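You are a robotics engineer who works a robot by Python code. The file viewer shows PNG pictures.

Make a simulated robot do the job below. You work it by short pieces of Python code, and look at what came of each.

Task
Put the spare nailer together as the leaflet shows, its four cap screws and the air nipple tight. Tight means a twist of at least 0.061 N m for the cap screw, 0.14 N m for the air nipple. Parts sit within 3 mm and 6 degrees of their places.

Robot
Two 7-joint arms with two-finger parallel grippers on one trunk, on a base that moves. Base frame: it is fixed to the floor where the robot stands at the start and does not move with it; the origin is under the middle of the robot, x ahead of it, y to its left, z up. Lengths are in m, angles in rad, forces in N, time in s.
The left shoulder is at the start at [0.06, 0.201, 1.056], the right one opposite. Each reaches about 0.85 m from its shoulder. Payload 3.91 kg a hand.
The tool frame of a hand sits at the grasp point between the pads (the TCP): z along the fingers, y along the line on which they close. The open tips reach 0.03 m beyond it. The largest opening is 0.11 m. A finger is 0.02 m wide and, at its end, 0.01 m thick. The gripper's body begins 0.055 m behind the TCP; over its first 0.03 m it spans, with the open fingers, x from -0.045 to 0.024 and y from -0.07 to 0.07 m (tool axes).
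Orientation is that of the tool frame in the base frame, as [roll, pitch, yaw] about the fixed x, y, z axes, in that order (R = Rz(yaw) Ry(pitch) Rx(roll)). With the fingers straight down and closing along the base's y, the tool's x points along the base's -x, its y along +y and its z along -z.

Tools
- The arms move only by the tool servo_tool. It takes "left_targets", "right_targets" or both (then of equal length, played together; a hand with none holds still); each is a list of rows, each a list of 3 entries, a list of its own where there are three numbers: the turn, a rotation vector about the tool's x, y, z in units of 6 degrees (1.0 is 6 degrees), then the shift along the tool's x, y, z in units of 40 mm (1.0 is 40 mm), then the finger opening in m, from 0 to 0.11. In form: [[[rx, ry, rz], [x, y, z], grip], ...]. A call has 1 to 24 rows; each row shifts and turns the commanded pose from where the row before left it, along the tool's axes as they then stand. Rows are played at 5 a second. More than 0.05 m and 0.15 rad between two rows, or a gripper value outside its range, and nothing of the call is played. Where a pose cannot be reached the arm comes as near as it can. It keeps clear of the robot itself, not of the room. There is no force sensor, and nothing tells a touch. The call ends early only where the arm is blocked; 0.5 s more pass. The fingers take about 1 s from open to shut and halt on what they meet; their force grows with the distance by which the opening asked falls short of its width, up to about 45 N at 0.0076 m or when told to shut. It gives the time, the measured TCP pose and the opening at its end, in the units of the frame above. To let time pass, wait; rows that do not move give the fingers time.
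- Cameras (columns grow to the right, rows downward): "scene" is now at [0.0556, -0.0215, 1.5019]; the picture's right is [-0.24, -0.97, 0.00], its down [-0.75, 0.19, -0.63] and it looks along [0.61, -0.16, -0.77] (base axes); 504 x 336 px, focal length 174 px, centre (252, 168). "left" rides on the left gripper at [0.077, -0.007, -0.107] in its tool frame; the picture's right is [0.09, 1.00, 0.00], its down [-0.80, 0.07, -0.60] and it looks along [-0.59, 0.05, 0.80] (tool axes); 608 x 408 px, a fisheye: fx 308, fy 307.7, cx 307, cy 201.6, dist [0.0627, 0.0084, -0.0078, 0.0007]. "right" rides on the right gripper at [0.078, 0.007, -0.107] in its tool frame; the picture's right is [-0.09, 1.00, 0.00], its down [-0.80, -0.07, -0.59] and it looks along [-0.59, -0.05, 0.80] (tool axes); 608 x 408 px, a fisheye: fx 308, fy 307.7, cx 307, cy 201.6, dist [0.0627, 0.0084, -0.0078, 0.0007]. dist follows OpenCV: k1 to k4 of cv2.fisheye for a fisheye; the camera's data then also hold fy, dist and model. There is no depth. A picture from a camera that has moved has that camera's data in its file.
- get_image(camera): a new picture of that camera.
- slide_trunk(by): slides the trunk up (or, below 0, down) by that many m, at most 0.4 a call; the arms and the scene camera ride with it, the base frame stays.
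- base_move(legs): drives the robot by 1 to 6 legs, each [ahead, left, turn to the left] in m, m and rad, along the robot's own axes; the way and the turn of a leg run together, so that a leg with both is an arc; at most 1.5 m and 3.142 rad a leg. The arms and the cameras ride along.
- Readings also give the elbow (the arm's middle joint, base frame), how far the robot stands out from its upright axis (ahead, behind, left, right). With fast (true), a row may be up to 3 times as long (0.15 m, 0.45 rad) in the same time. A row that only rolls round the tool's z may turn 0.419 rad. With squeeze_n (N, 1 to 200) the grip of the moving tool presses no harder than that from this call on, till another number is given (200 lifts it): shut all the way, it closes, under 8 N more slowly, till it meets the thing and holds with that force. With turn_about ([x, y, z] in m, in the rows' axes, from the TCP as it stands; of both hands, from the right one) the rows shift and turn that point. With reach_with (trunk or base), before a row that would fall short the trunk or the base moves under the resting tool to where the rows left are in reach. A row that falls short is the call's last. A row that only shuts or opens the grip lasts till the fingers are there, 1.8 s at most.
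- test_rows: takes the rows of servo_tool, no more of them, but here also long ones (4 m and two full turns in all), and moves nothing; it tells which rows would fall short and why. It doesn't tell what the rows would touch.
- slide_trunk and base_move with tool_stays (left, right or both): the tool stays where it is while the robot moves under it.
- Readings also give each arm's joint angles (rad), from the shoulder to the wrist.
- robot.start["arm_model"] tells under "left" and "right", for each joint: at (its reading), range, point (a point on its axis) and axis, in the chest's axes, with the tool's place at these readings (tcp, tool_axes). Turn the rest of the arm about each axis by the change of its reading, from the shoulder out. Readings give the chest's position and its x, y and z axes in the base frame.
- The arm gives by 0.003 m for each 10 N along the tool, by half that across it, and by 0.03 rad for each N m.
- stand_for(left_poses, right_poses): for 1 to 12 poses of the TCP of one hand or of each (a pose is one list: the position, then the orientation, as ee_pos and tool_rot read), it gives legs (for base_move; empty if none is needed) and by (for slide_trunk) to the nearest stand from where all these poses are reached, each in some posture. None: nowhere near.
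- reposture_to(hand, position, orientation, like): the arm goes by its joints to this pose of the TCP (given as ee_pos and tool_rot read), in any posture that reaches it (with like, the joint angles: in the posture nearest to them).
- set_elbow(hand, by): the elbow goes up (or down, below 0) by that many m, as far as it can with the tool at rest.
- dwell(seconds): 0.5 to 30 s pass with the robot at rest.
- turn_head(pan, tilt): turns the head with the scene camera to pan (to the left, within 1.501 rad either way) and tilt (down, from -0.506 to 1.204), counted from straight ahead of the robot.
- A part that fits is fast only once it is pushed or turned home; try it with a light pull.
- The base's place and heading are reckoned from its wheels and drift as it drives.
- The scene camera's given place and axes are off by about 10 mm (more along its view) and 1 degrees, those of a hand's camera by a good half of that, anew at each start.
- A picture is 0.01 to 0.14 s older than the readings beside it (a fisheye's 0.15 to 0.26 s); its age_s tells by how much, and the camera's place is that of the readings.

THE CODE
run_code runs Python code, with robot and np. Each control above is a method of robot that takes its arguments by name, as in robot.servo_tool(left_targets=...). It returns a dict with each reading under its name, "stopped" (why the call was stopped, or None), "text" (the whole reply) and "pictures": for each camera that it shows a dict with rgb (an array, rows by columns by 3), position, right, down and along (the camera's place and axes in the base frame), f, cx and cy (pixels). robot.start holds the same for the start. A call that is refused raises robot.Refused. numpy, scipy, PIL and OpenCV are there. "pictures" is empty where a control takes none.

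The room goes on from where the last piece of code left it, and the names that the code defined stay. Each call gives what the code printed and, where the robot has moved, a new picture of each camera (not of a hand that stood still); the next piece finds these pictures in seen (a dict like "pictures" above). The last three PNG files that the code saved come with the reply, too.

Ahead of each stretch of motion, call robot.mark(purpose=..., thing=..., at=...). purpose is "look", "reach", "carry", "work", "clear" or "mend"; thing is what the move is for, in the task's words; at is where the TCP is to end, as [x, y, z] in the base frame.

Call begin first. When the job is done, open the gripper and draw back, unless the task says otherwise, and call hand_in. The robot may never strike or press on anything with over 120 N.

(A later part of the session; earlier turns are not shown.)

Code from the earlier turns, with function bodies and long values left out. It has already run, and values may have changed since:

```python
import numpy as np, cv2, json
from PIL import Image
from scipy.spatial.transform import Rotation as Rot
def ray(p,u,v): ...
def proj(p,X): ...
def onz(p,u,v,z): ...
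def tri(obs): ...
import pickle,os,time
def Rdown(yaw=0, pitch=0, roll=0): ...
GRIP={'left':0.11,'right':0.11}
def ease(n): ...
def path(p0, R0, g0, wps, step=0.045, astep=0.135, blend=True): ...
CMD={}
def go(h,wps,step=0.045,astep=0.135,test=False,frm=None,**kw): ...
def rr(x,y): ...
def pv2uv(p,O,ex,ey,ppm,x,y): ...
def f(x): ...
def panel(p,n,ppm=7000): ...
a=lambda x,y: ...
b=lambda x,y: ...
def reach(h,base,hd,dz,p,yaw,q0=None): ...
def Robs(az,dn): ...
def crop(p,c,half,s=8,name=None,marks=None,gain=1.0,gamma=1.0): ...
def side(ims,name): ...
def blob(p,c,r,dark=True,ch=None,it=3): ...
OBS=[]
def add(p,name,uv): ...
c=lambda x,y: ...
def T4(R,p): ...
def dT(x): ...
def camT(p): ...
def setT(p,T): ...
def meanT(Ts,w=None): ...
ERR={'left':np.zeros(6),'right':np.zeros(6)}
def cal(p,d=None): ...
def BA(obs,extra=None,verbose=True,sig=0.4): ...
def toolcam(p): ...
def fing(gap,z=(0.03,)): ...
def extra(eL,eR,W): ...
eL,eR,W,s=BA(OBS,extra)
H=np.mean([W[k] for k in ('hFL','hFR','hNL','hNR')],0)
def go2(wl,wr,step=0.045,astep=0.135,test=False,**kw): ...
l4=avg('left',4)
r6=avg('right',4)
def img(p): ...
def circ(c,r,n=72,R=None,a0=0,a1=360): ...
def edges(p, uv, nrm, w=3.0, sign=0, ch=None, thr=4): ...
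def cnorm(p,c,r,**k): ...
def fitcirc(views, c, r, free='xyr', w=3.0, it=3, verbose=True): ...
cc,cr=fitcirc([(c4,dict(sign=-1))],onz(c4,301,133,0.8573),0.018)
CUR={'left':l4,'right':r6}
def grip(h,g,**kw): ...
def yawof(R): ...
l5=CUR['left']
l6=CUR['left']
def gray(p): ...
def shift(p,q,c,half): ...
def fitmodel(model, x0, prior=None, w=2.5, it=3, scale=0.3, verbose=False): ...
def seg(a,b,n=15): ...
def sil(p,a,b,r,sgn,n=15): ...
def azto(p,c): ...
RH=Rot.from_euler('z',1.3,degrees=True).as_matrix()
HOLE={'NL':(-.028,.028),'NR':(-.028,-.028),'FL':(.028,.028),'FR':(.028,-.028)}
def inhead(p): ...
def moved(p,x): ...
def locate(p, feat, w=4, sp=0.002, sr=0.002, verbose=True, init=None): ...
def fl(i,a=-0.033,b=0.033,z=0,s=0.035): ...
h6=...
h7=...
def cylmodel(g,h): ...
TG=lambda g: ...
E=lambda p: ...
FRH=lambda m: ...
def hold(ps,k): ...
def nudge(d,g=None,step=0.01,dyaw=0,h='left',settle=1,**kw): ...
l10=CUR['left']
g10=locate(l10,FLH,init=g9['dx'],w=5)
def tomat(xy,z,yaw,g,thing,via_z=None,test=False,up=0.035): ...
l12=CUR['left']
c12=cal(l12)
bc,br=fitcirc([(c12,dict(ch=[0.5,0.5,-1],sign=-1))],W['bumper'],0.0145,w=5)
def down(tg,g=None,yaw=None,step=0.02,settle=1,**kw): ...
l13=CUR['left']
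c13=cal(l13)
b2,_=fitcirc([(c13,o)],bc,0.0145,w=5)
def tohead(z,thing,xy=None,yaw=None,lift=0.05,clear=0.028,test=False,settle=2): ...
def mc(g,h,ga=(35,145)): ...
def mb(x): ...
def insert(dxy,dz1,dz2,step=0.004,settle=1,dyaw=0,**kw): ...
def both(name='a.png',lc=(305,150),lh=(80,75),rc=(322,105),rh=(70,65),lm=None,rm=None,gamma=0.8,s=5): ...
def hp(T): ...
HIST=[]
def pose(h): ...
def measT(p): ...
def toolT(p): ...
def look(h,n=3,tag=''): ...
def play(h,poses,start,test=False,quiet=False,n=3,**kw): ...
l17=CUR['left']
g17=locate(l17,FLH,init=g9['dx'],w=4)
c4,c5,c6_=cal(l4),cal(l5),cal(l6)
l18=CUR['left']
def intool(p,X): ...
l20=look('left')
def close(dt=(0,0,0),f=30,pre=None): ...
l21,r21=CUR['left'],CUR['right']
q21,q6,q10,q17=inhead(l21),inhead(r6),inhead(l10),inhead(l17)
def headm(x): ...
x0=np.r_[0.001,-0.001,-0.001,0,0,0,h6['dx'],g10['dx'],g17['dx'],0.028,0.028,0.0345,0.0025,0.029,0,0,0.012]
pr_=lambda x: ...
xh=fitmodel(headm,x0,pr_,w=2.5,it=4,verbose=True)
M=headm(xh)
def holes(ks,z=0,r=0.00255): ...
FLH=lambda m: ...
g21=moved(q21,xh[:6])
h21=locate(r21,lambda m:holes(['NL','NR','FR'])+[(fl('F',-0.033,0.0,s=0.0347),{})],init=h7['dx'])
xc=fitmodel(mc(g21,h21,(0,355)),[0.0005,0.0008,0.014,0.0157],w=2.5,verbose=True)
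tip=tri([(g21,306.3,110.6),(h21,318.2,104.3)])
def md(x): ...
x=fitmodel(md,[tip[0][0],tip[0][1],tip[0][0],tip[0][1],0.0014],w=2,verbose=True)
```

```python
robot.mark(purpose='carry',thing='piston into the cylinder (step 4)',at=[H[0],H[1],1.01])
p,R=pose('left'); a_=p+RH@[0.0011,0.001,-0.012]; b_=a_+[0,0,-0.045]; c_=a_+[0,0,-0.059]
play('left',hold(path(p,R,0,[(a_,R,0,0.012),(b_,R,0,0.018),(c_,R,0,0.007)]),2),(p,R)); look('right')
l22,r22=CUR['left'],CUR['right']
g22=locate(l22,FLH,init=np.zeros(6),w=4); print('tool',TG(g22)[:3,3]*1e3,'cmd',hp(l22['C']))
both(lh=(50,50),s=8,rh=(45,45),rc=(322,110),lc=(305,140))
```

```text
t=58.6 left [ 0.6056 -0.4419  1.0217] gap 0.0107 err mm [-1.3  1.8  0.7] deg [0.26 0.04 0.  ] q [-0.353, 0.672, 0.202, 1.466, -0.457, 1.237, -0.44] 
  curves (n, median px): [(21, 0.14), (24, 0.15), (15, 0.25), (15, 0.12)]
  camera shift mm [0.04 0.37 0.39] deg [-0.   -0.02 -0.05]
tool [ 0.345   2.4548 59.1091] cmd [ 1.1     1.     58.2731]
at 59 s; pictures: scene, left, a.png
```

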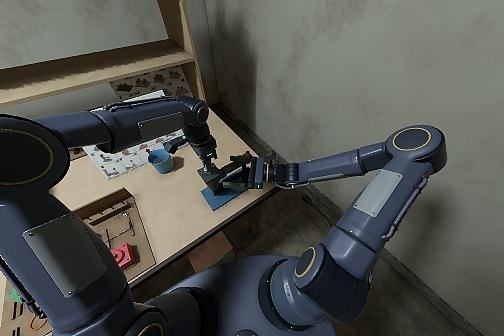

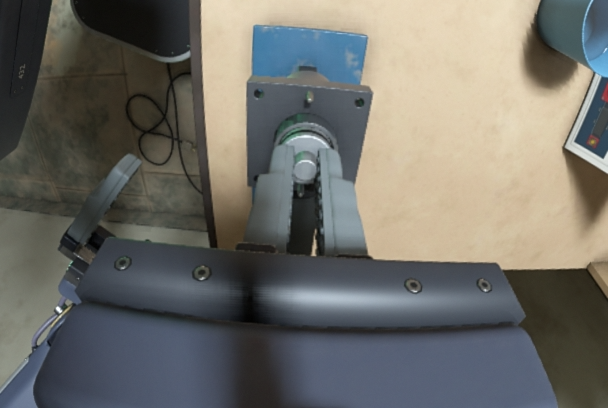

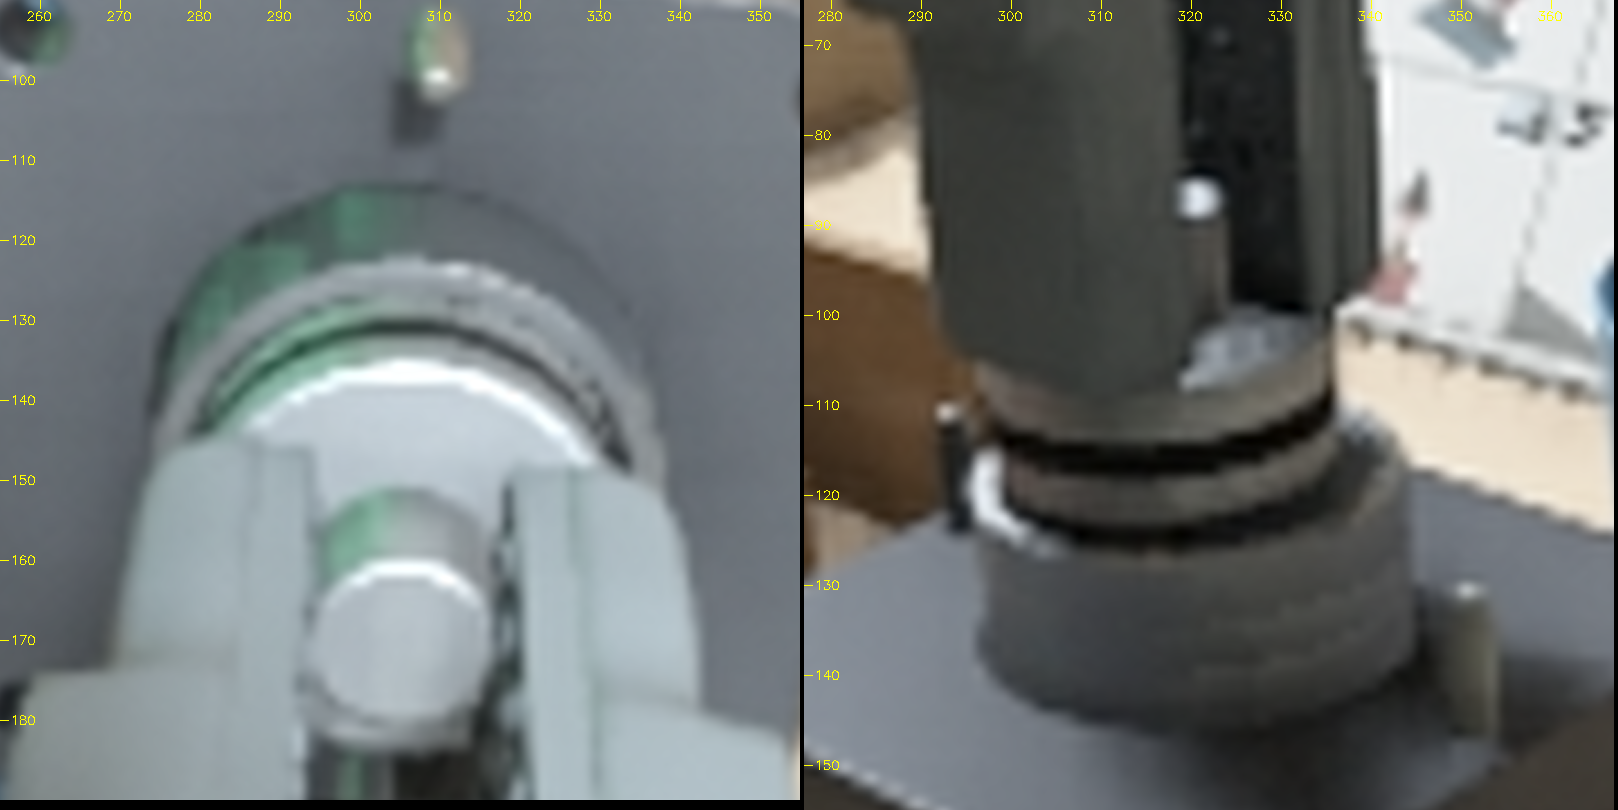

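```python
FRH=lambda m:holes(['NL','NR','FR'])+[(fl('F',-0.033,-0.012,s=0.0347),{})]
h22=locate(r22,FRH,init=h7['dx'])
xc=fitmodel(mc(g22,h22),[0.0005,0.0005,0.014,0.0155],w=2,verbose=True); print('cyl',xc*1e3)
def mp(x):
    t=x[:3]; r=x[3]
    return [(g22,circ(t,0.0142,20,a0=45,a1=135),dict(ctr=t,sign=-1)),(g22,circ(t+[0,0,0.01],0.0058,20),dict(ctr=t+[0,0,0.01],wt=0.5))]+[(h22,sil(h22,t-[0,0,0.002],t-[0,0,0.008],r,s_,8),dict(ctr=t)) for s_ in (1,-1)]+[(h22,circ(t-[0,0,0.009],r,20,a0=190,a1=280),dict(ctr=t-[0,0,0.009],sign=-1,wt=0.3))]
x=fitmodel(mp,[0.0003,0.0023,0.0265,0.0145],w=2,verbose=True); print(x*1e3)
both('c.png',lh=(50,50),s=8,rh=(45,45),rc=(322,110),lc=(305,140),lm=[proj(p,X) for p,X,o in mp(x)+mc(g22,h22)(xc) if p is g22],rm=[proj(p,X) for p,X,o in mp(x)+mc(g22,h22)(xc) if p is h22])
```

```text
curves (n, median px): [(24, 0.12), (24, 0.08), (24, 0.15), (9, 0.24)]
  camera shift mm [-1.49 -3.12 -0.5 ] deg [ 0.08  0.08 -0.14]
  curves (n, median px): [(24, 0.21), (24, 0.18), (7, 0.16), (8, 0.25), (20, 0.13)]
cyl [ 0.6819  0.2867 13.0229 14.049 ]
  curves (n, median px): [(18, 0.16), (19, 0.22), (5, 0.81), (8, 0.04), (2, 0.93)]
[ 0.6652  2.8653 26.1911 14.2846]
at 59 s; pictures: c.png
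```

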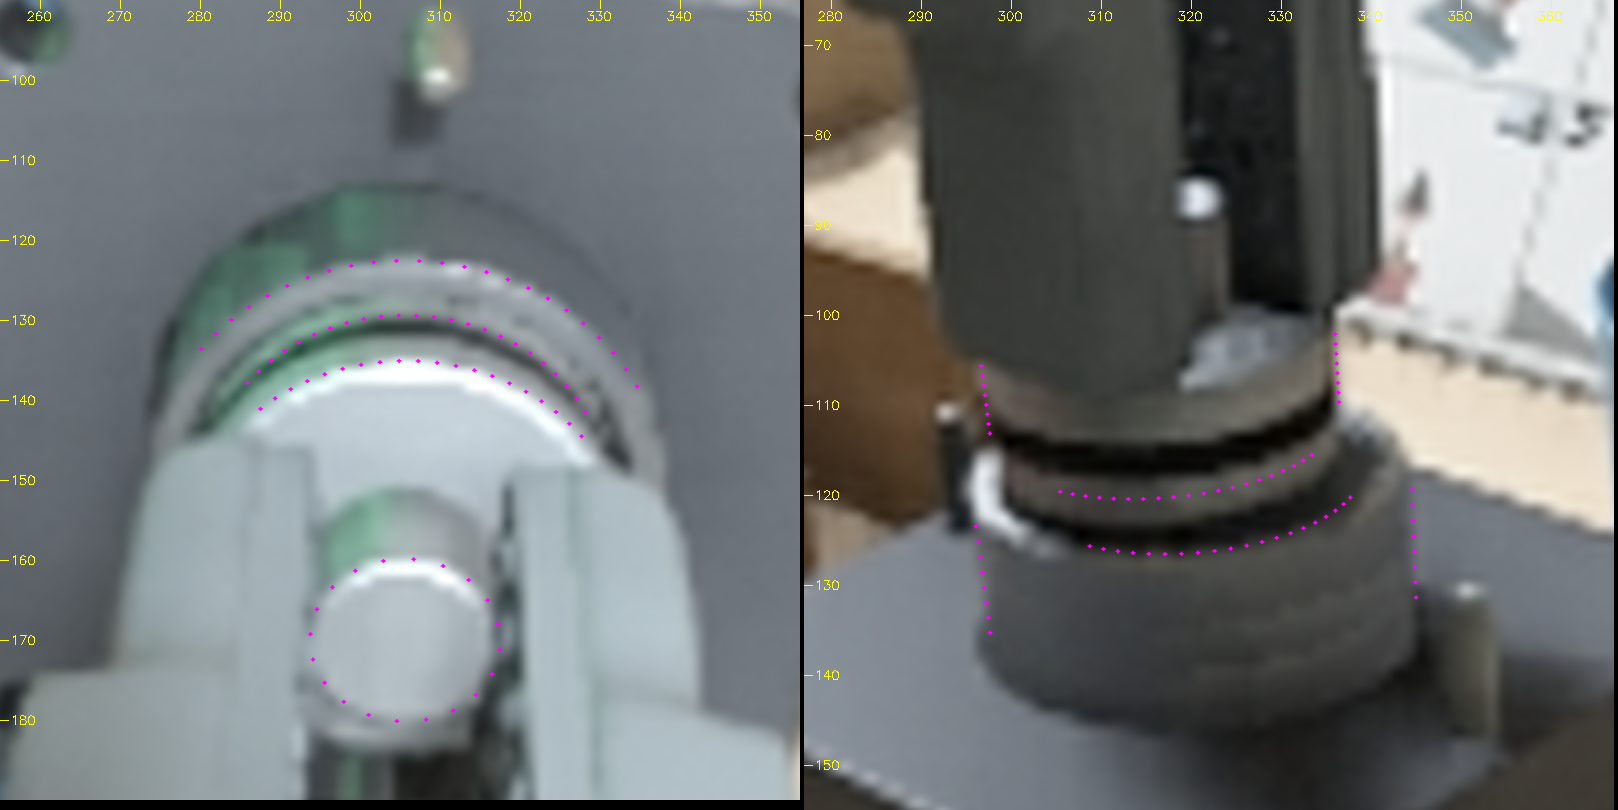

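```python
insert([0.0,-0.0022],0.0,-0.006,step=0.003,settle=2); look('right')
l23=CUR['left']; g23=locate(l23,FLH,init=np.zeros(6),w=4); print('tool',TG(g23)[:3,3]*1e3,'cmd',hp(l23['C']))
both('b.png',lh=(50,50),s=8,rh=(45,45),rc=(322,110),lc=(305,140))
```

```text
t=59.9 left [ 0.6075 -0.4442  1.0162] gap 0.0107 err mm [0.6 1.7 1.2] deg [ 0.34 -0.03 -0.01] q [-0.354, 0.686, 0.201, 1.466, -0.461, 1.225, -0.436] 
  curves (n, median px): [(19, 0.2), (24, 0.13), (15, 0.22), (15, 0.15)]
  camera shift mm [-0.5  -0.07  0.44] deg [ 0.   -0.03 -0.08]
tool [ 0.9162 -0.2386 53.4355] cmd [ 1.1    -1.2    52.2731]
at 60 s; pictures: scene, left, b.png
```

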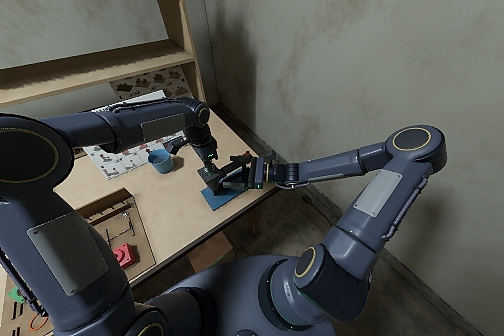

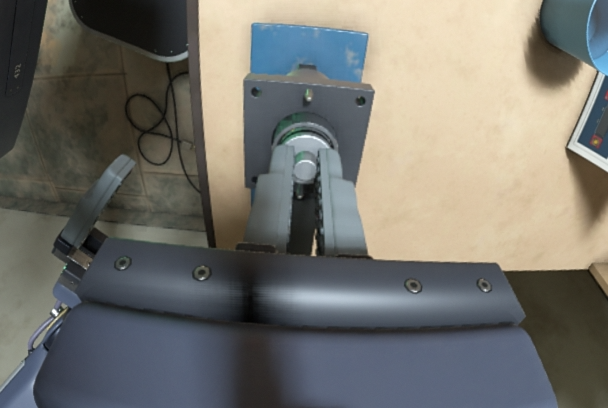

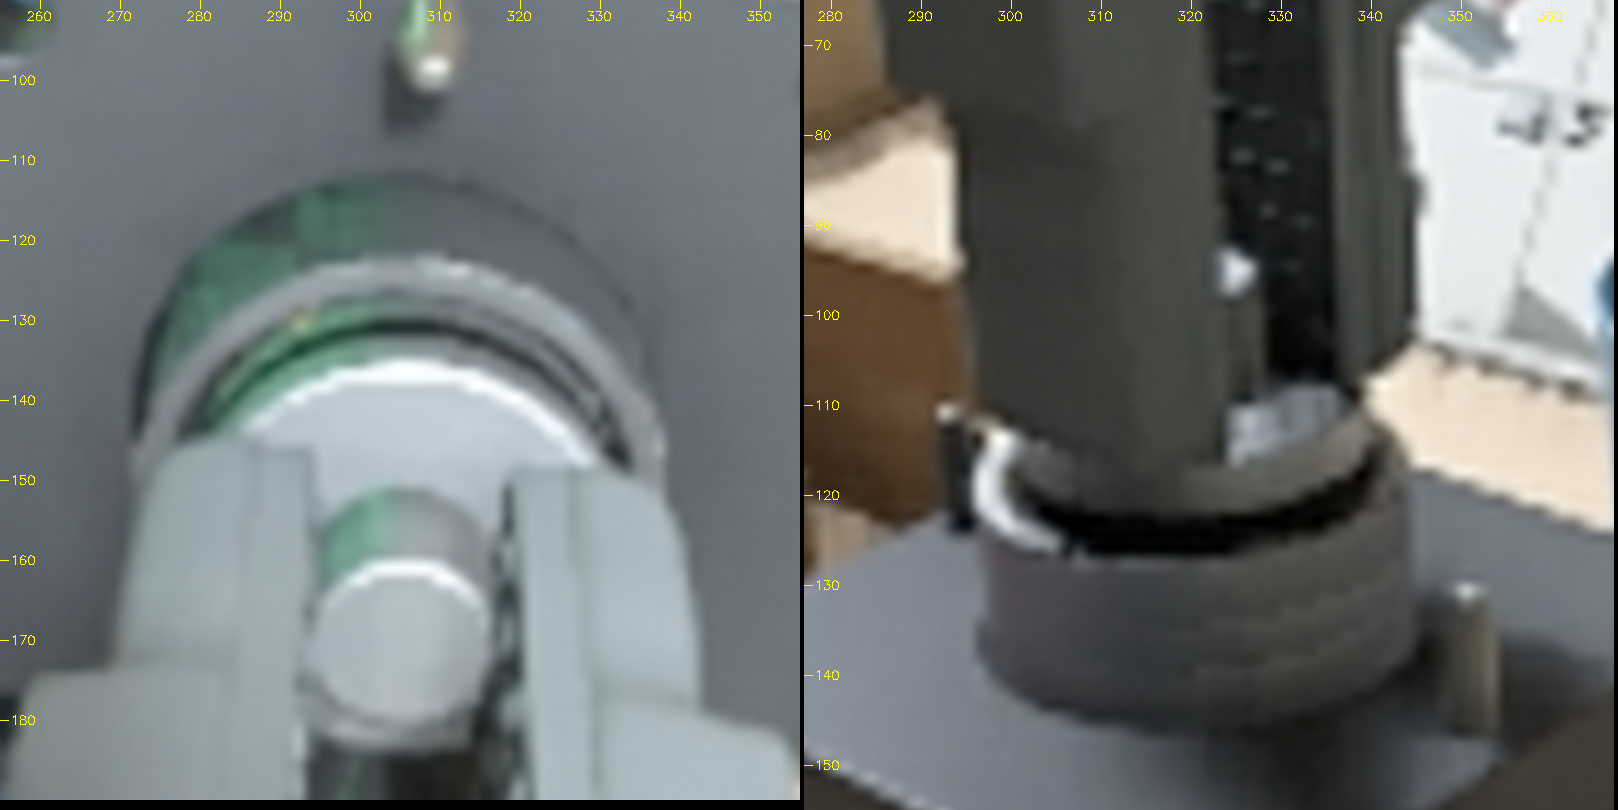

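```python
p,R=pose('left'); b_=p+[0,0,-0.008]
play('left',hold(path(p,R,0,[(b_,R,0)],0.004),1),(p,R))
robot.mark(purpose='clear',thing='piston (step 4)',at=[float(v) for v in b_])
def opn(g,k=2):
    p,R=pose('left'); return play('left',[(p,R,g)]*k,(p,R))
opn(0.03); look('right')
l24=CUR['left']; g24=locate(l24,FLH,init=np.zeros(6),w=4); print('tool',TG(g24)[:3,3]*1e3,'cmd',hp(l24['C']))
both('a.png',lh=(50,50),s=8,rh=(45,45),rc=(322,110),lc=(305,150),gamma=0.6)
```

```text
t=60.6 left [ 0.6066 -0.4449  1.0094] gap 0.0107 err mm [-0.3  1.   2.4] deg [ 0.27  0.05 -0.02] q [-0.351, 0.695, 0.197, 1.475, -0.464, 1.208, -0.433] 
t=61.6 left [ 0.6068 -0.4458  1.0086] gap 0.0295 err mm [-0.2  0.1  1.6] deg [ 0.29  0.08 -0.03] q [-0.353, 0.695, 0.197, 1.473, -0.464, 1.208, -0.433] 
  curves (n, median px): [(21, 0.17), (24, 0.23), (15, 0.16), (15, 0.13)]
  camera shift mm [-0.42 -0.04  1.37] deg [-0.01 -0.04 -0.11]
tool [ 0.4893 -1.1781 46.6228] cmd [ 1.1    -1.2    44.2731]
at 62 s; pictures: scene, left, a.png
```

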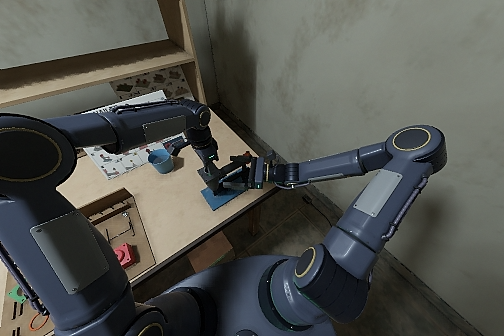

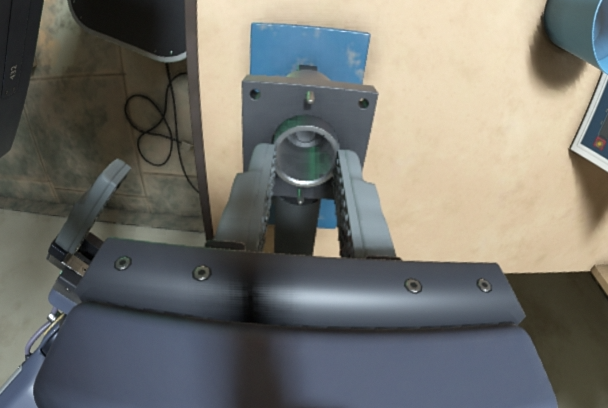

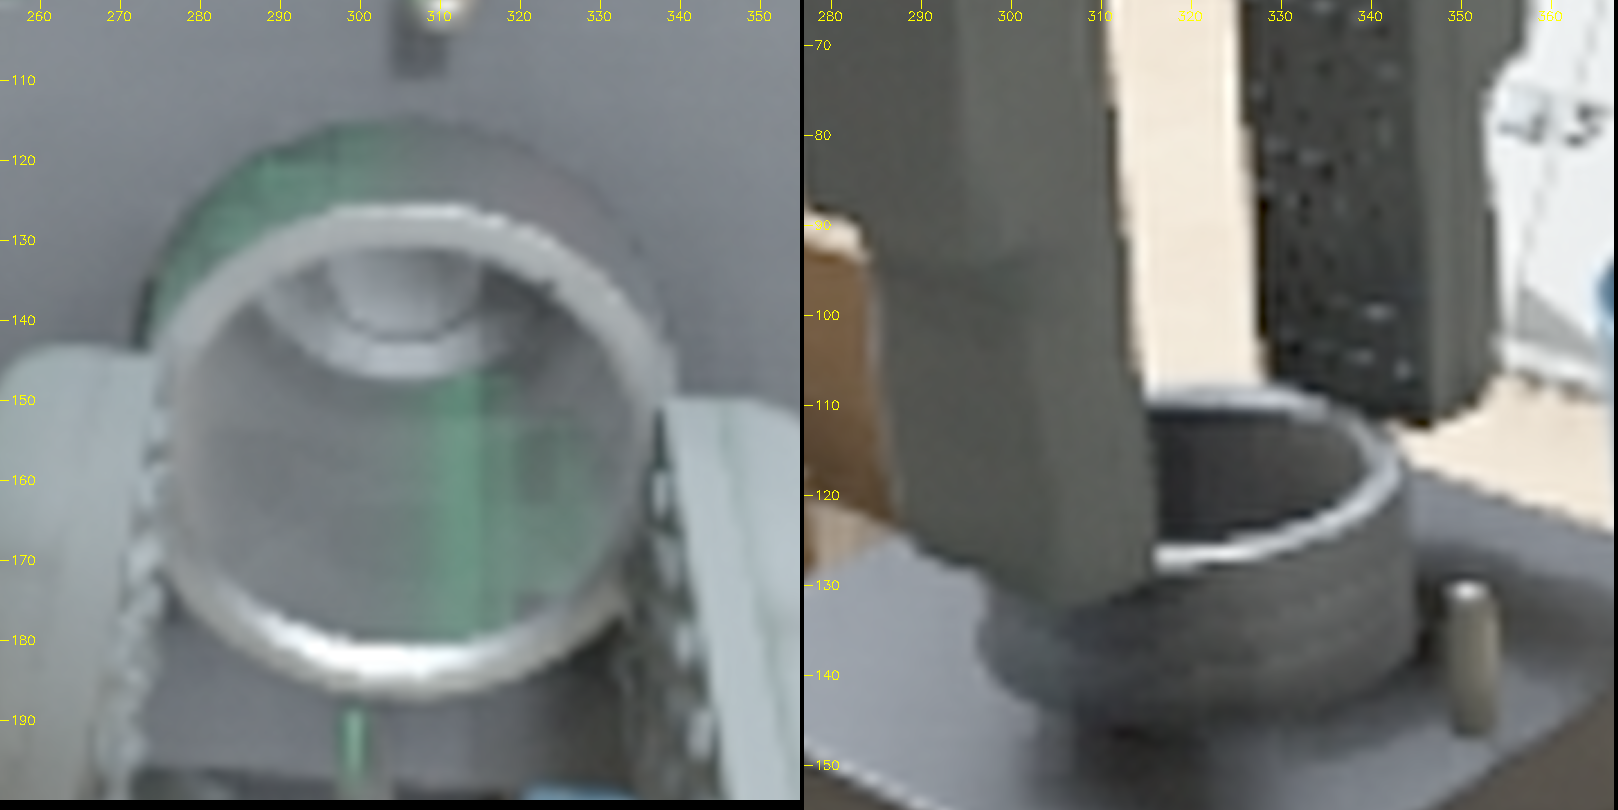

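```python
o,d=ray(g24,305,147.5); print('piston top far edge',o+d*(-0.0138-o[1])/d[1])
def resync(n=8,apply=True):
    Hs=HIST[-n:]
    dp=np.array([measT(p)[:3,3]-p['C'][:3,3] for p in Hs]); dr=np.array([Rot.from_matrix(measT(p)[:3,:3]@p['C'][:3,:3].T).as_rotvec() for p in Hs])
    print('mean offset mm',np.round(dp.mean(0)*1e3,2),'sd',np.round(dp.std(0)*1e3,2),'deg',np.round(np.degrees(dr.mean(0)),2),'sd',np.round(np.degrees(dr.std(0)),2))
    if apply:
        p,R=CMD['left']; CMD['left']=(p+dp.mean(0),Rot.from_rotvec(dr.mean(0)).as_matrix()@R); HIST.clear()
resync(10)
print([ (k,W[k]) for k in ('grey','orange','blue')])
def tomat(xy,z,yaw,g,thing,via_z=None,test=False,up=0.035,settle=2):
    p,R=pose('left'); tg=np.array([xy[0],xy[1],z]); y0=yawof(R)
    a=p+[0,0,up]; vz=via_z or max(z+0.07,0.93)
    d=tg[:2]-a[:2]; d/=np.linalg.norm(d)
    b=np.r_[a[:2]+d*0.10,a[2]+0.015]; c=np.r_[tg[:2]-d*0.04,vz]
    wps=[(a,R,GRIP['left'],0.025),(b,Rdown(y0+0.2*(yaw-y0)),g),(c,Rdown(y0+0.95*(yaw-y0)),g),(tg,Rdown(yaw),g,0.035)]
    if test: return go('left',wps,test=True)
    robot.mark(purpose='reach',thing=thing,at=[float(v) for v in tg])
    st=pose('left'); return play('left',hold(path(*st,GRIP['left'],wps),settle),st)
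tomat(W['grey'],0.853,-60,0.065,'grey ring (step 5)')
l25=CUR['left']; c25=cal(l25)
crop(l25,(305,120),(110,70),6,'b.png',marks=[proj(c25,circ(W['grey'],0.024,24))])
```

```text
piston top far edge [ 0.0009 -0.0138 -0.0263]
mean offset mm [-0.38  0.67  1.48] sd [0.71 0.69 0.91] deg [0.2  0.04 0.06] sd [0.11 0.06 0.12]
[('grey', array([0.5426, 0.1085, 0.7901])), ('orange', array([0.5298, 0.1894, 0.789 ])), ('blue', array([0.6097, 0.1348, 0.7885]))]
t=66.5 left [0.5413 0.107  0.8526] gap 0.0646 err mm [-1.3 -1.5 -0.4] deg [-0.19  0.04  0.22] q [0.742, 0.335, -0.408, 2.012, -0.04, 0.508, -1.737]
at 67 s; pictures: scene, left, b.png
```

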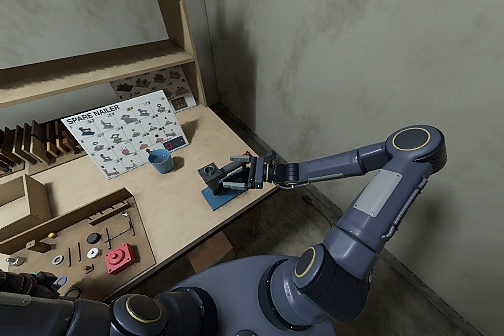

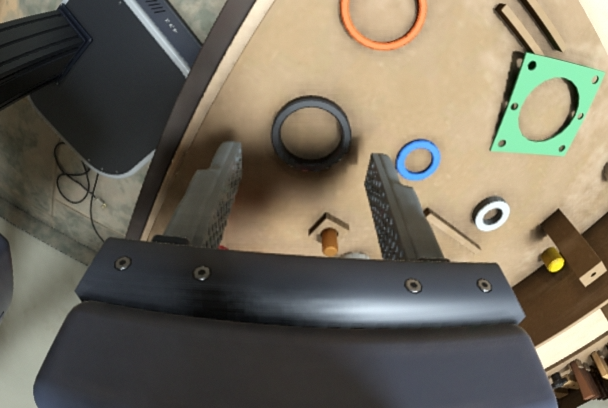

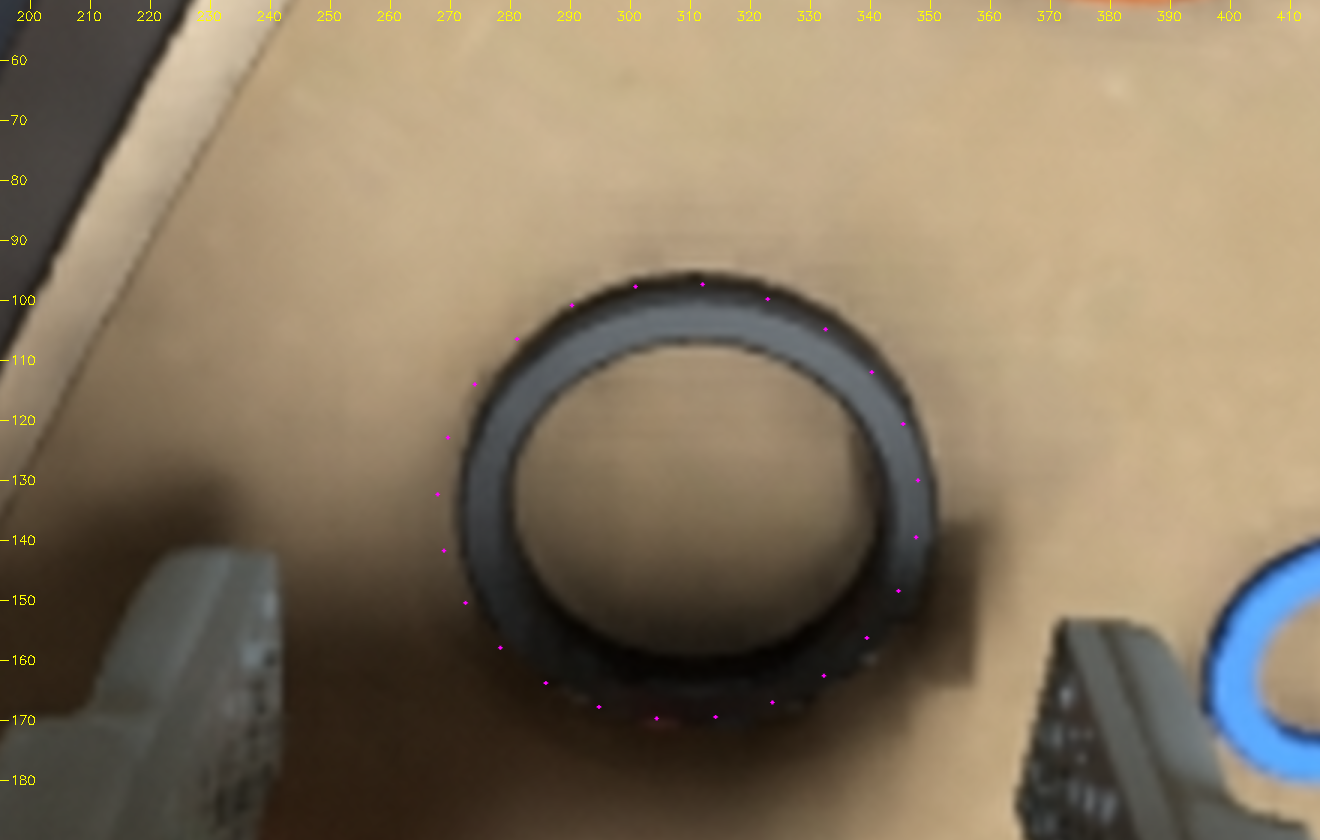

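```python
PARTS={'washer':(W['washer'],0.0135,dict(sign=-1)),'filter':(W['filter'],0.0045,dict(sign=-1)),'valve':(W['valve'],0.0175,dict(sign=-1)),'nipple':(W['nipple'],0.0035,dict(sign=-1))}
views=[l4,l6,l12,l13,l18,l20,l25]
ims=[]
for k,(c_,r_,o) in PARTS.items():
    row=[]
    for p in views:
        c=cal(p); uv=proj(c,c_)
        if 10<uv[0]<598 and 5<uv[1]<235: row.append(crop(p,uv,40,3,marks=[proj(c,circ(c_,r_,16))]))
        else: row.append(np.zeros((240,240,3),np.uint8))
    ims.append(np.hstack(row))
Image.fromarray(np.vstack(ims)).save('a.png')
```

```text
at 67 s; pictures: a.png
```

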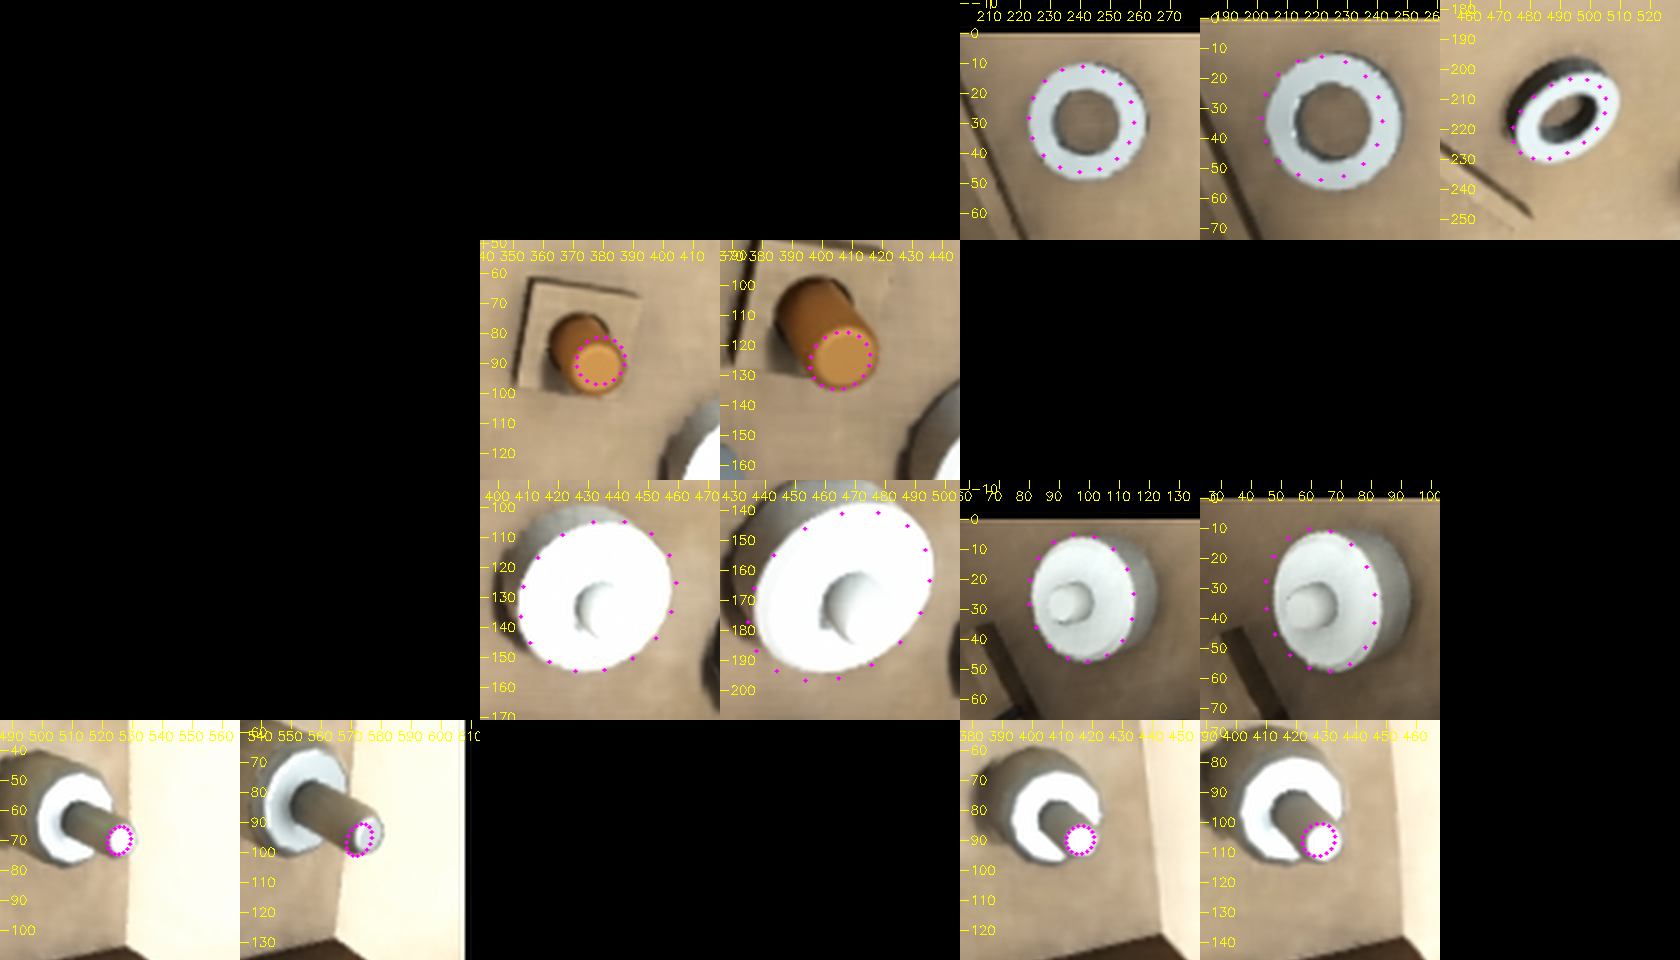

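```python
def addcirc(p,name,c_,r_,o,w=4):
    c=cal(p); cc_,rr_=fitcirc([(c,o)],c_,r_,w=w,verbose=False); add(p,name,proj(c,cc_)); return cc_,rr_
for k,ps_ in (('washer',(l18,l20,l25)),('filter',(l12,l13)),('valve',(l12,l13,l18,l20)),('nipple',(l4,l6,l18,l20))):
    c_,r_,o=PARTS[k]
    if k=='washer': c_=c_+[0.001,0.002,0]; r_=0.015
    for p in ps_: print(k,p['id'],*addcirc(p,k,c_,r_,o,w=4 if k!='nipple' else 2.5))
for p in (l25,):
    print(addcirc(p,'blue',W['blue']+[0.001,0.002,0],0.0145,dict(ch=[-1,0,1],sign=-1)))
add(l12,'bumper',proj(c12,bc)); add(l13,'bumper',proj(c13,b2)); add(l4,'cyl',proj(c4,cc))
for p,uvs in ((l4,[(397.5,61.5),(422.6,55.8)]),(l5,[(422,78),(452,71.5)]),(l18,[(295.3,88.6),(320.6,81.3)]),(l20,[(288.4,102),(317,93.6)])):
    add(p,'phA',uvs[0]); add(p,'phB',uvs[1])
for p,uv in ((l4,(456,107.5)),(l5,(505.3,146.5)),(l18,(313.4,139.5))): add(p,'knob',uv)
for p,g in ((l21,g21),(r6,h6),(l22,g22),(l24,g24)):
    for k in HOLE:
        if p in (l21,r6) if False else (p is l21 or p is r6 or k[1]=='L'): add(p,'h'+k,proj(g,[*HOLE[k],0]))
t0=time.time()
def BAfast(): return BA(OBS,extra)
eL,eR,W2,s=BA(OBS,extra); print(time.time()-t0)
for k,v in W2.items(): print(k,v)
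```

```text
washer 40 [0.6938 0.1411 0.7931] 0.014738627219291287
washer 42 [0.6944 0.1422 0.7931] 0.014743176663730515
washer 53 [0.6944 0.1419 0.7931] 0.015007437268780574
filter 28 [0.5981 0.053  0.8088] 0.004377246040035783
filter 30 [0.599  0.0552 0.8088] 0.004414095859320193
valve 28 [0.641  0.0318 0.8002] 0.017187858740102112
valve 30 [0.6421 0.034  0.8002] 0.017266506872307654
valve 40 [0.6425 0.0325 0.8002] 0.01701814965394423
valve 42 [0.6433 0.0339 0.8002] 0.016958408925067985
nipple 12 [0.7646 0.2528 0.8272] 0.0036121833650722213
nipple 15 [0.7636 0.2541 0.8272] 0.003502344408263391
nipple 40 [0.7649 0.2523 0.8272] 0.0037237121171552596
nipple 42 [0.7654 0.253  0.8272] 0.0037198744315427913
(array([0.6111, 0.1364, 0.7885]), np.float64(0.015146764273376202))
L mm/deg [ 1.8887 -1.994  -0.7887] [-0.7    -0.2821 -0.3599] sd [0.3 0.4 0.4] [0.11 0.08 0.06]
R [-0.6378  4.7872  0.3669] [-0.6691 -0.3465  0.2569] sd [0.3 0.3 0.5] [0.09 0.07 0.08]
base [[ 0.0003 -0.0033 -0.0004]
 [-0.0026 -0.0012  0.0001]]
left 9 rms 0.28 d [-0.   0.8  0.2] [-0.05  0.01 -0.03] [('inlet', [0.2, 1.0])]
right 10 rms 0.28 d [ 0.1 -0.4  0.3] [0.02 0.03 0.01] []
right 2 rms 0.18 d [ 0.3  0.1 -0.3] [-0.06  0.02 -0.03] []
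left 1 rms 0.16 d [-0.2 -0.1 -0.4] [ 0.02 -0.04 -0.02] []
left None rms 0.24 d [ 0.2 -0.  -0.1] [ 0.01 -0.    0.  ] []
right None rms 0.21 d [-0.2  0.  -0.2] [ 0.08 -0.02  0.02] []
left 40 rms 0.08 d [0.3 0.2 0.2] [-0.02  0.01  0.  ] []
left 42 rms 0.09 d [ 0.5 -0.6 -0.2] [0.04 0.02 0.  ] []
left 53 rms 0.11 d [-0.  -0.6  0.3] [0.04 0.   0.  ] []
left 28 rms 0.18 d [ 1.5  0.8 -0.1] [-0.03  0.02 -0.01] []
left 30 rms 0.1 d [-0.6  0.1  0. ] [ 0.   -0.    0.01] []
left 12 rms 0.16 d [ 0.   0.3 -0. ] [-0.02 -0.03 -0.  ] []
left 15 rms 0.21 d [-1.  -0.1 -0. ] [ 0.   -0.02  0.06] []
left 14 rms 0.18 d [ 0.1 -0.2 -0. ] [ 0.01  0.04 -0.01] []
left 44 rms 0.08 d [-0.7 -0.  -0.1] [ 0.   -0.04 -0.  ] []
right 13 rms 0.14 d [-1.1  0.5 -0.6] [-0.04 -0.04  0.  ] []
left 46 rms 0.11 d [0.6 0.1 0.3] [-0.    0.01 -0.  ] []
left 51 rms 0.11 d [ 0.  -0.3 -0.1] [ 0.01  0.   -0.  ] []
6.00731635093689
blue [0.6102 0.1363 0.7889]
bumper [0.5593 0.0211 0.8025]
cFL [ 0.5902 -0.0176  0.8243]
cFR [ 0.5916 -0.0737  0.8243]
cNL [ 0.5343 -0.0189  0.8243]
cNR [ 0.5356 -0.0748  0.8243]
cyl [0.7627 0.0851 0.8581]
defl [0.7029 0.0272 0.8015]
filter [0.5987 0.0551 0.8101]
gasket [0.6543 0.2212 0.7933]
grey [0.5428 0.1096 0.7909]
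hFL [ 0.633  -0.4152  0.9634]
hFR [ 0.6343 -0.4708  0.9634]
hNL [ 0.5775 -0.4166  0.9634]
hNR [ 0.5787 -0.4721  0.9634]
inlet [ 0.6101 -0.6214  0.9603]
knob [0.7629 0.1764 0.8705]
nipple [0.764  0.2523 0.829 ]
orange [0.53   0.1905 0.7899]
phA [0.7528 0.165  0.7861]
phB [0.7528 0.1864 0.7851]
piston [0.7589 0.1673 0.8746]
spring [ 0.7393 -0.0892  0.801 ]
valve [0.6422 0.0334 0.8004]
washer [0.6934 0.1418 0.7934]
at 67 s; pictures: none, as the robot has not moved
```

```python
ERR['left'],ERR['right']=eL,eR; W.update(W2); ZM=0.7857
c25=cal(l25); azc=azto(c25,W['grey'])
def ringm(c,azc,zb,opt={}):
    # x: cx,cy,ri,ro,h
    def m(x):
        b=np.r_[x[:2],zb]; t=b+[0,0,x[4]]
        return [(c,circ(b,x[3],24,a0=azc-70,a1=azc+70),dict(ctr=b,**opt.get('o',dict(sign=1)))),(c,circ(t,x[2],24,a0=azc-65,a1=azc+65),dict(ctr=t,**opt.get('i',dict(sign=-1)))),
                (c,circ(b,x[2],24,a0=azc+120,a1=azc+240),dict(ctr=b,**opt.get('i',dict(sign=-1)))),(c,circ(t,x[3],24,a0=azc+100,a1=azc+260),dict(ctr=t,**opt.get('o',dict(sign=1))))]
    return m
c0=onz(c25,311,133.5,0.789)
m=ringm(c25,azc,ZM); x=fitmodel(m,[c0[0],c0[1],0.0187,0.024,0.006],w=3,verbose=True); print(x)
crop(l25,(310,135),(55,50),8,'b.png',gamma=0.6,marks=[proj(p,X) for p,X,o in m(x)])
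tg=[x[0],x[1],ZM+0.0312]
robot.mark(purpose='reach',thing='grey ring (step 5)',at=[float(v) for v in tg])
down(tg,0.058,-60,settle=2)
l26=CUR['left']; c26=cal(l26)
m=ringm(c26,azc,ZM); x2=fitmodel(m,x,w=3,verbose=True); print(x2,intool(l26,np.r_[x2[:2],ZM]))
crop(l26,(305,160),(85,60),8,'a.png',gamma=0.6,marks=[proj(p,X) for p,X,o in m(x2)])
```

```text
curves (n, median px): [(24, 0.1), (23, 0.09), (24, 0.1), (12, 0.92)]
[0.5443 0.1093 0.0185 0.0241 0.0054]
t=67.4 left [0.5421 0.1066 0.8187] gap 0.0573 err mm [-2.1 -2.8  1.8] deg [-0.   -0.03  0.26] q [0.799, 0.438, -0.367, 2.004, 0.002, 0.412, -1.772] 
  curves (n, median px): [(24, 0.06), (24, 0.16), (9, 0.34), (10, 0.35)]
[0.544  0.1106 0.0182 0.0239 0.0048] [0.0021 0.0023 0.0323]
at 67 s; pictures: scene, left, b.png, a.png
```

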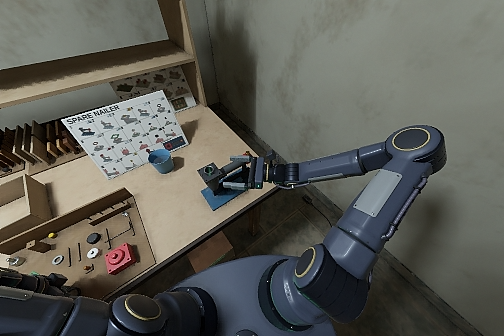

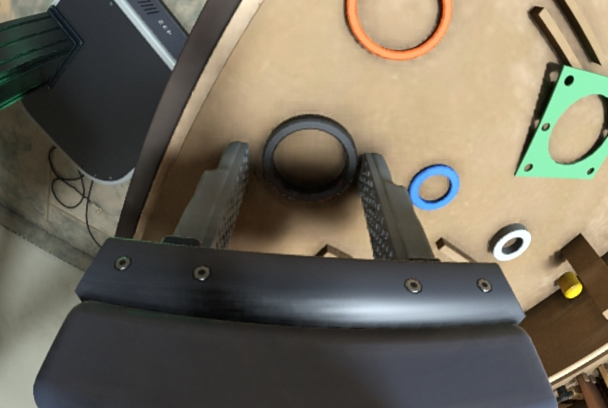

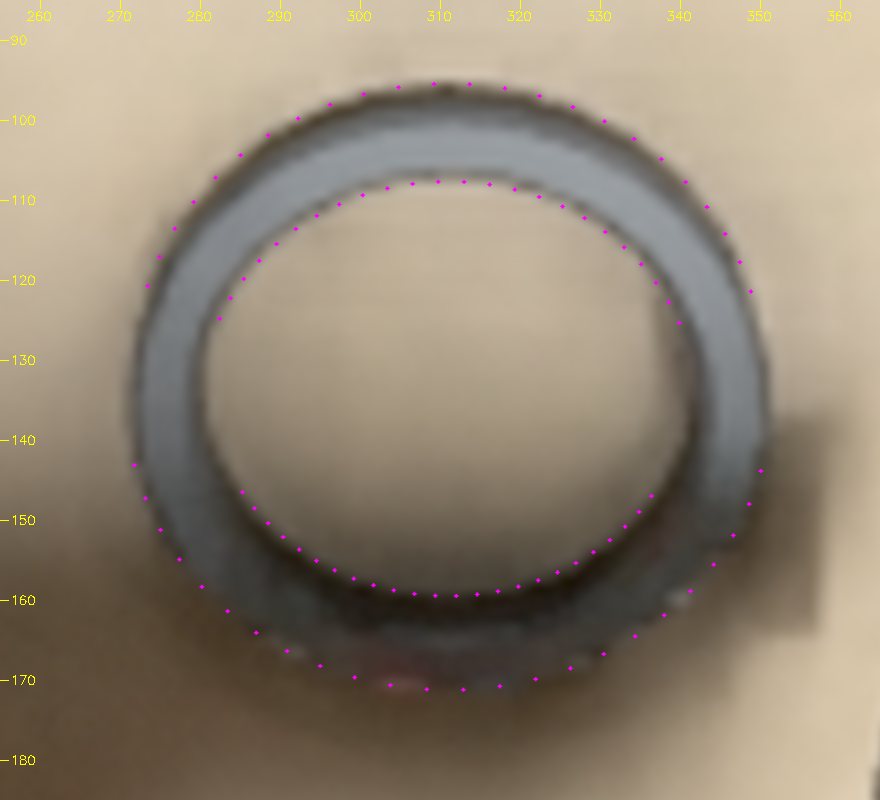

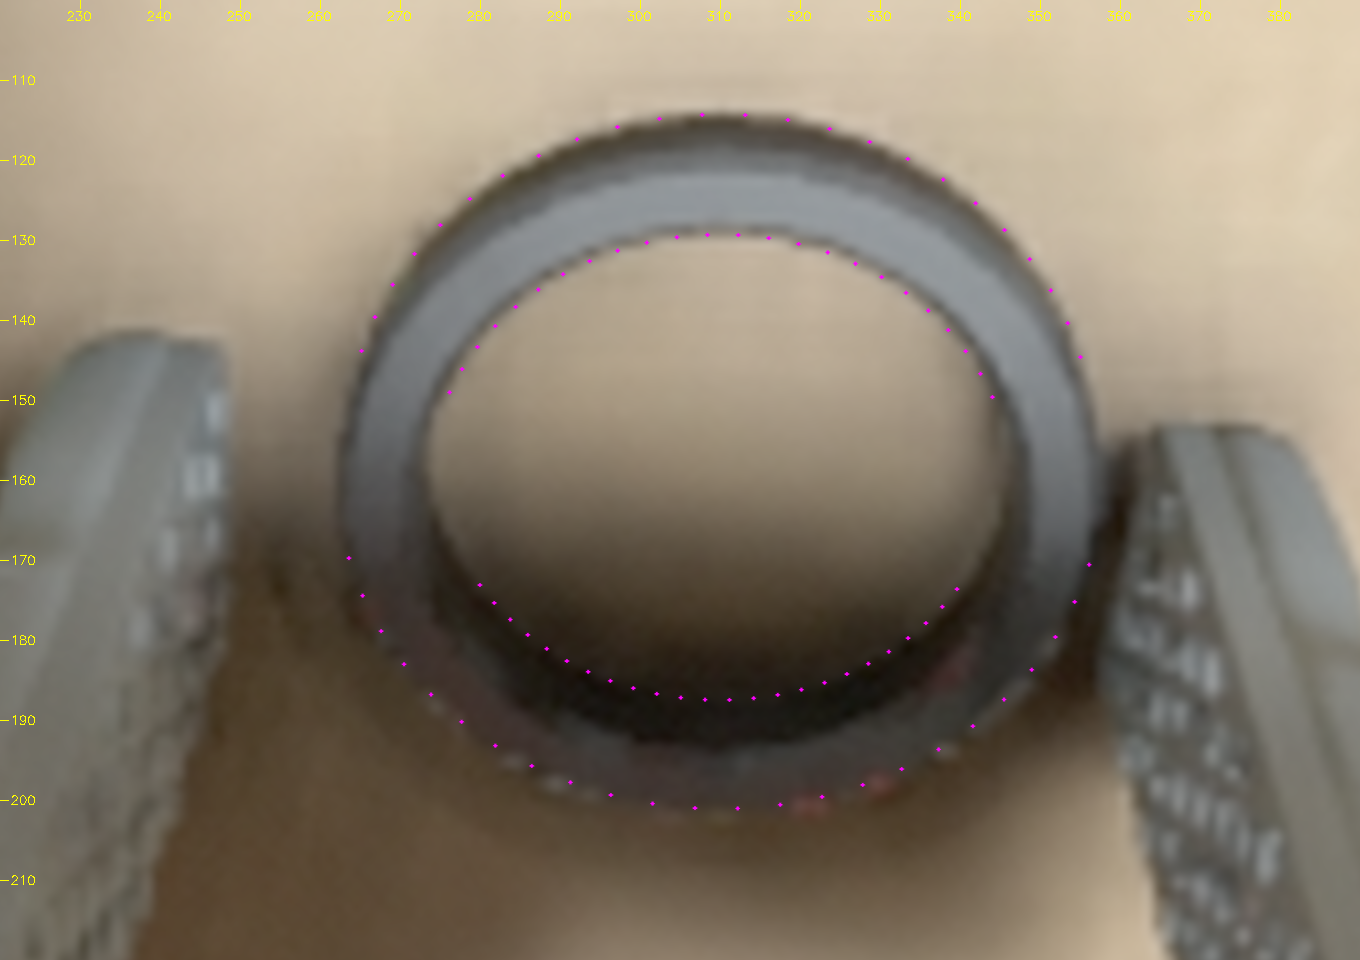

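```python
def close(dt=(0,0,0),f=30,pre=None):
    p,R=pose('left'); p1=p+R@np.array(dt); ps=[]
    if np.linalg.norm(dt)>0.0004: ps=[(p1,R,pre or GRIP['left'])]
    else: p1=p
    return play('left',ps+[(p1,R,0.0),(p1,R,0.0)],(p,R),squeeze_n=f)
close((0.0019,0.0022,0.0018),15)
l27=CUR['left']; t27=toolcam(l27)
def ringt(c,opt={},arcs=(1,1,1,1)):
    # ring in the tool frame: cx,cy,z of bottom,ri,ro,h
    def m(x):
        b=x[:3]; t=b-[0,0,x[5]]; oo=opt.get('o',dict(sign=1)); oi=opt.get('i',dict(sign=-1))
        L_=[(c,circ(b,x[4],24,a0=-60,a1=60),dict(ctr=b,**oo)),(c,circ(t,x[3],24,a0=-65,a1=65),dict(ctr=t,**oi)),(c,circ(b,x[3],24,a0=120,a1=240),dict(ctr=b,**oi)),(c,circ(t,x[4],24,a0=125,a1=235),dict(ctr=t,**oo))]
        return [a for a,k in zip(L_,arcs) if k]
    return m
m=ringt(t27); x0=np.array([0,0,0.031,0.0184,0.024,0.0053]); x=fitmodel(m,x0,lambda x:(x-x0)[3:]/0.0001,w=3,verbose=True); print(x)
crop(l27,(305,160),(85,60),7,'c.png',gamma=0.6,marks=[proj(p,X) for p,X,o in m(x)])
```

```text
t=69.0 left [0.5436 0.1087 0.8189] gap 0.0467 err mm [-1.7 -3.4  3.8] deg [-0.01 -0.    0.2 ] q [0.806, 0.442, -0.363, 1.991, 0.003, 0.419, -1.777] 
  curves (n, median px): [(24, 0.08), (24, 0.18), (0, None), (15, 0.39)]
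[0.     0.0002 0.0339 0.0184 0.024  0.0053]
at 69 s; pictures: scene, left, c.png
```

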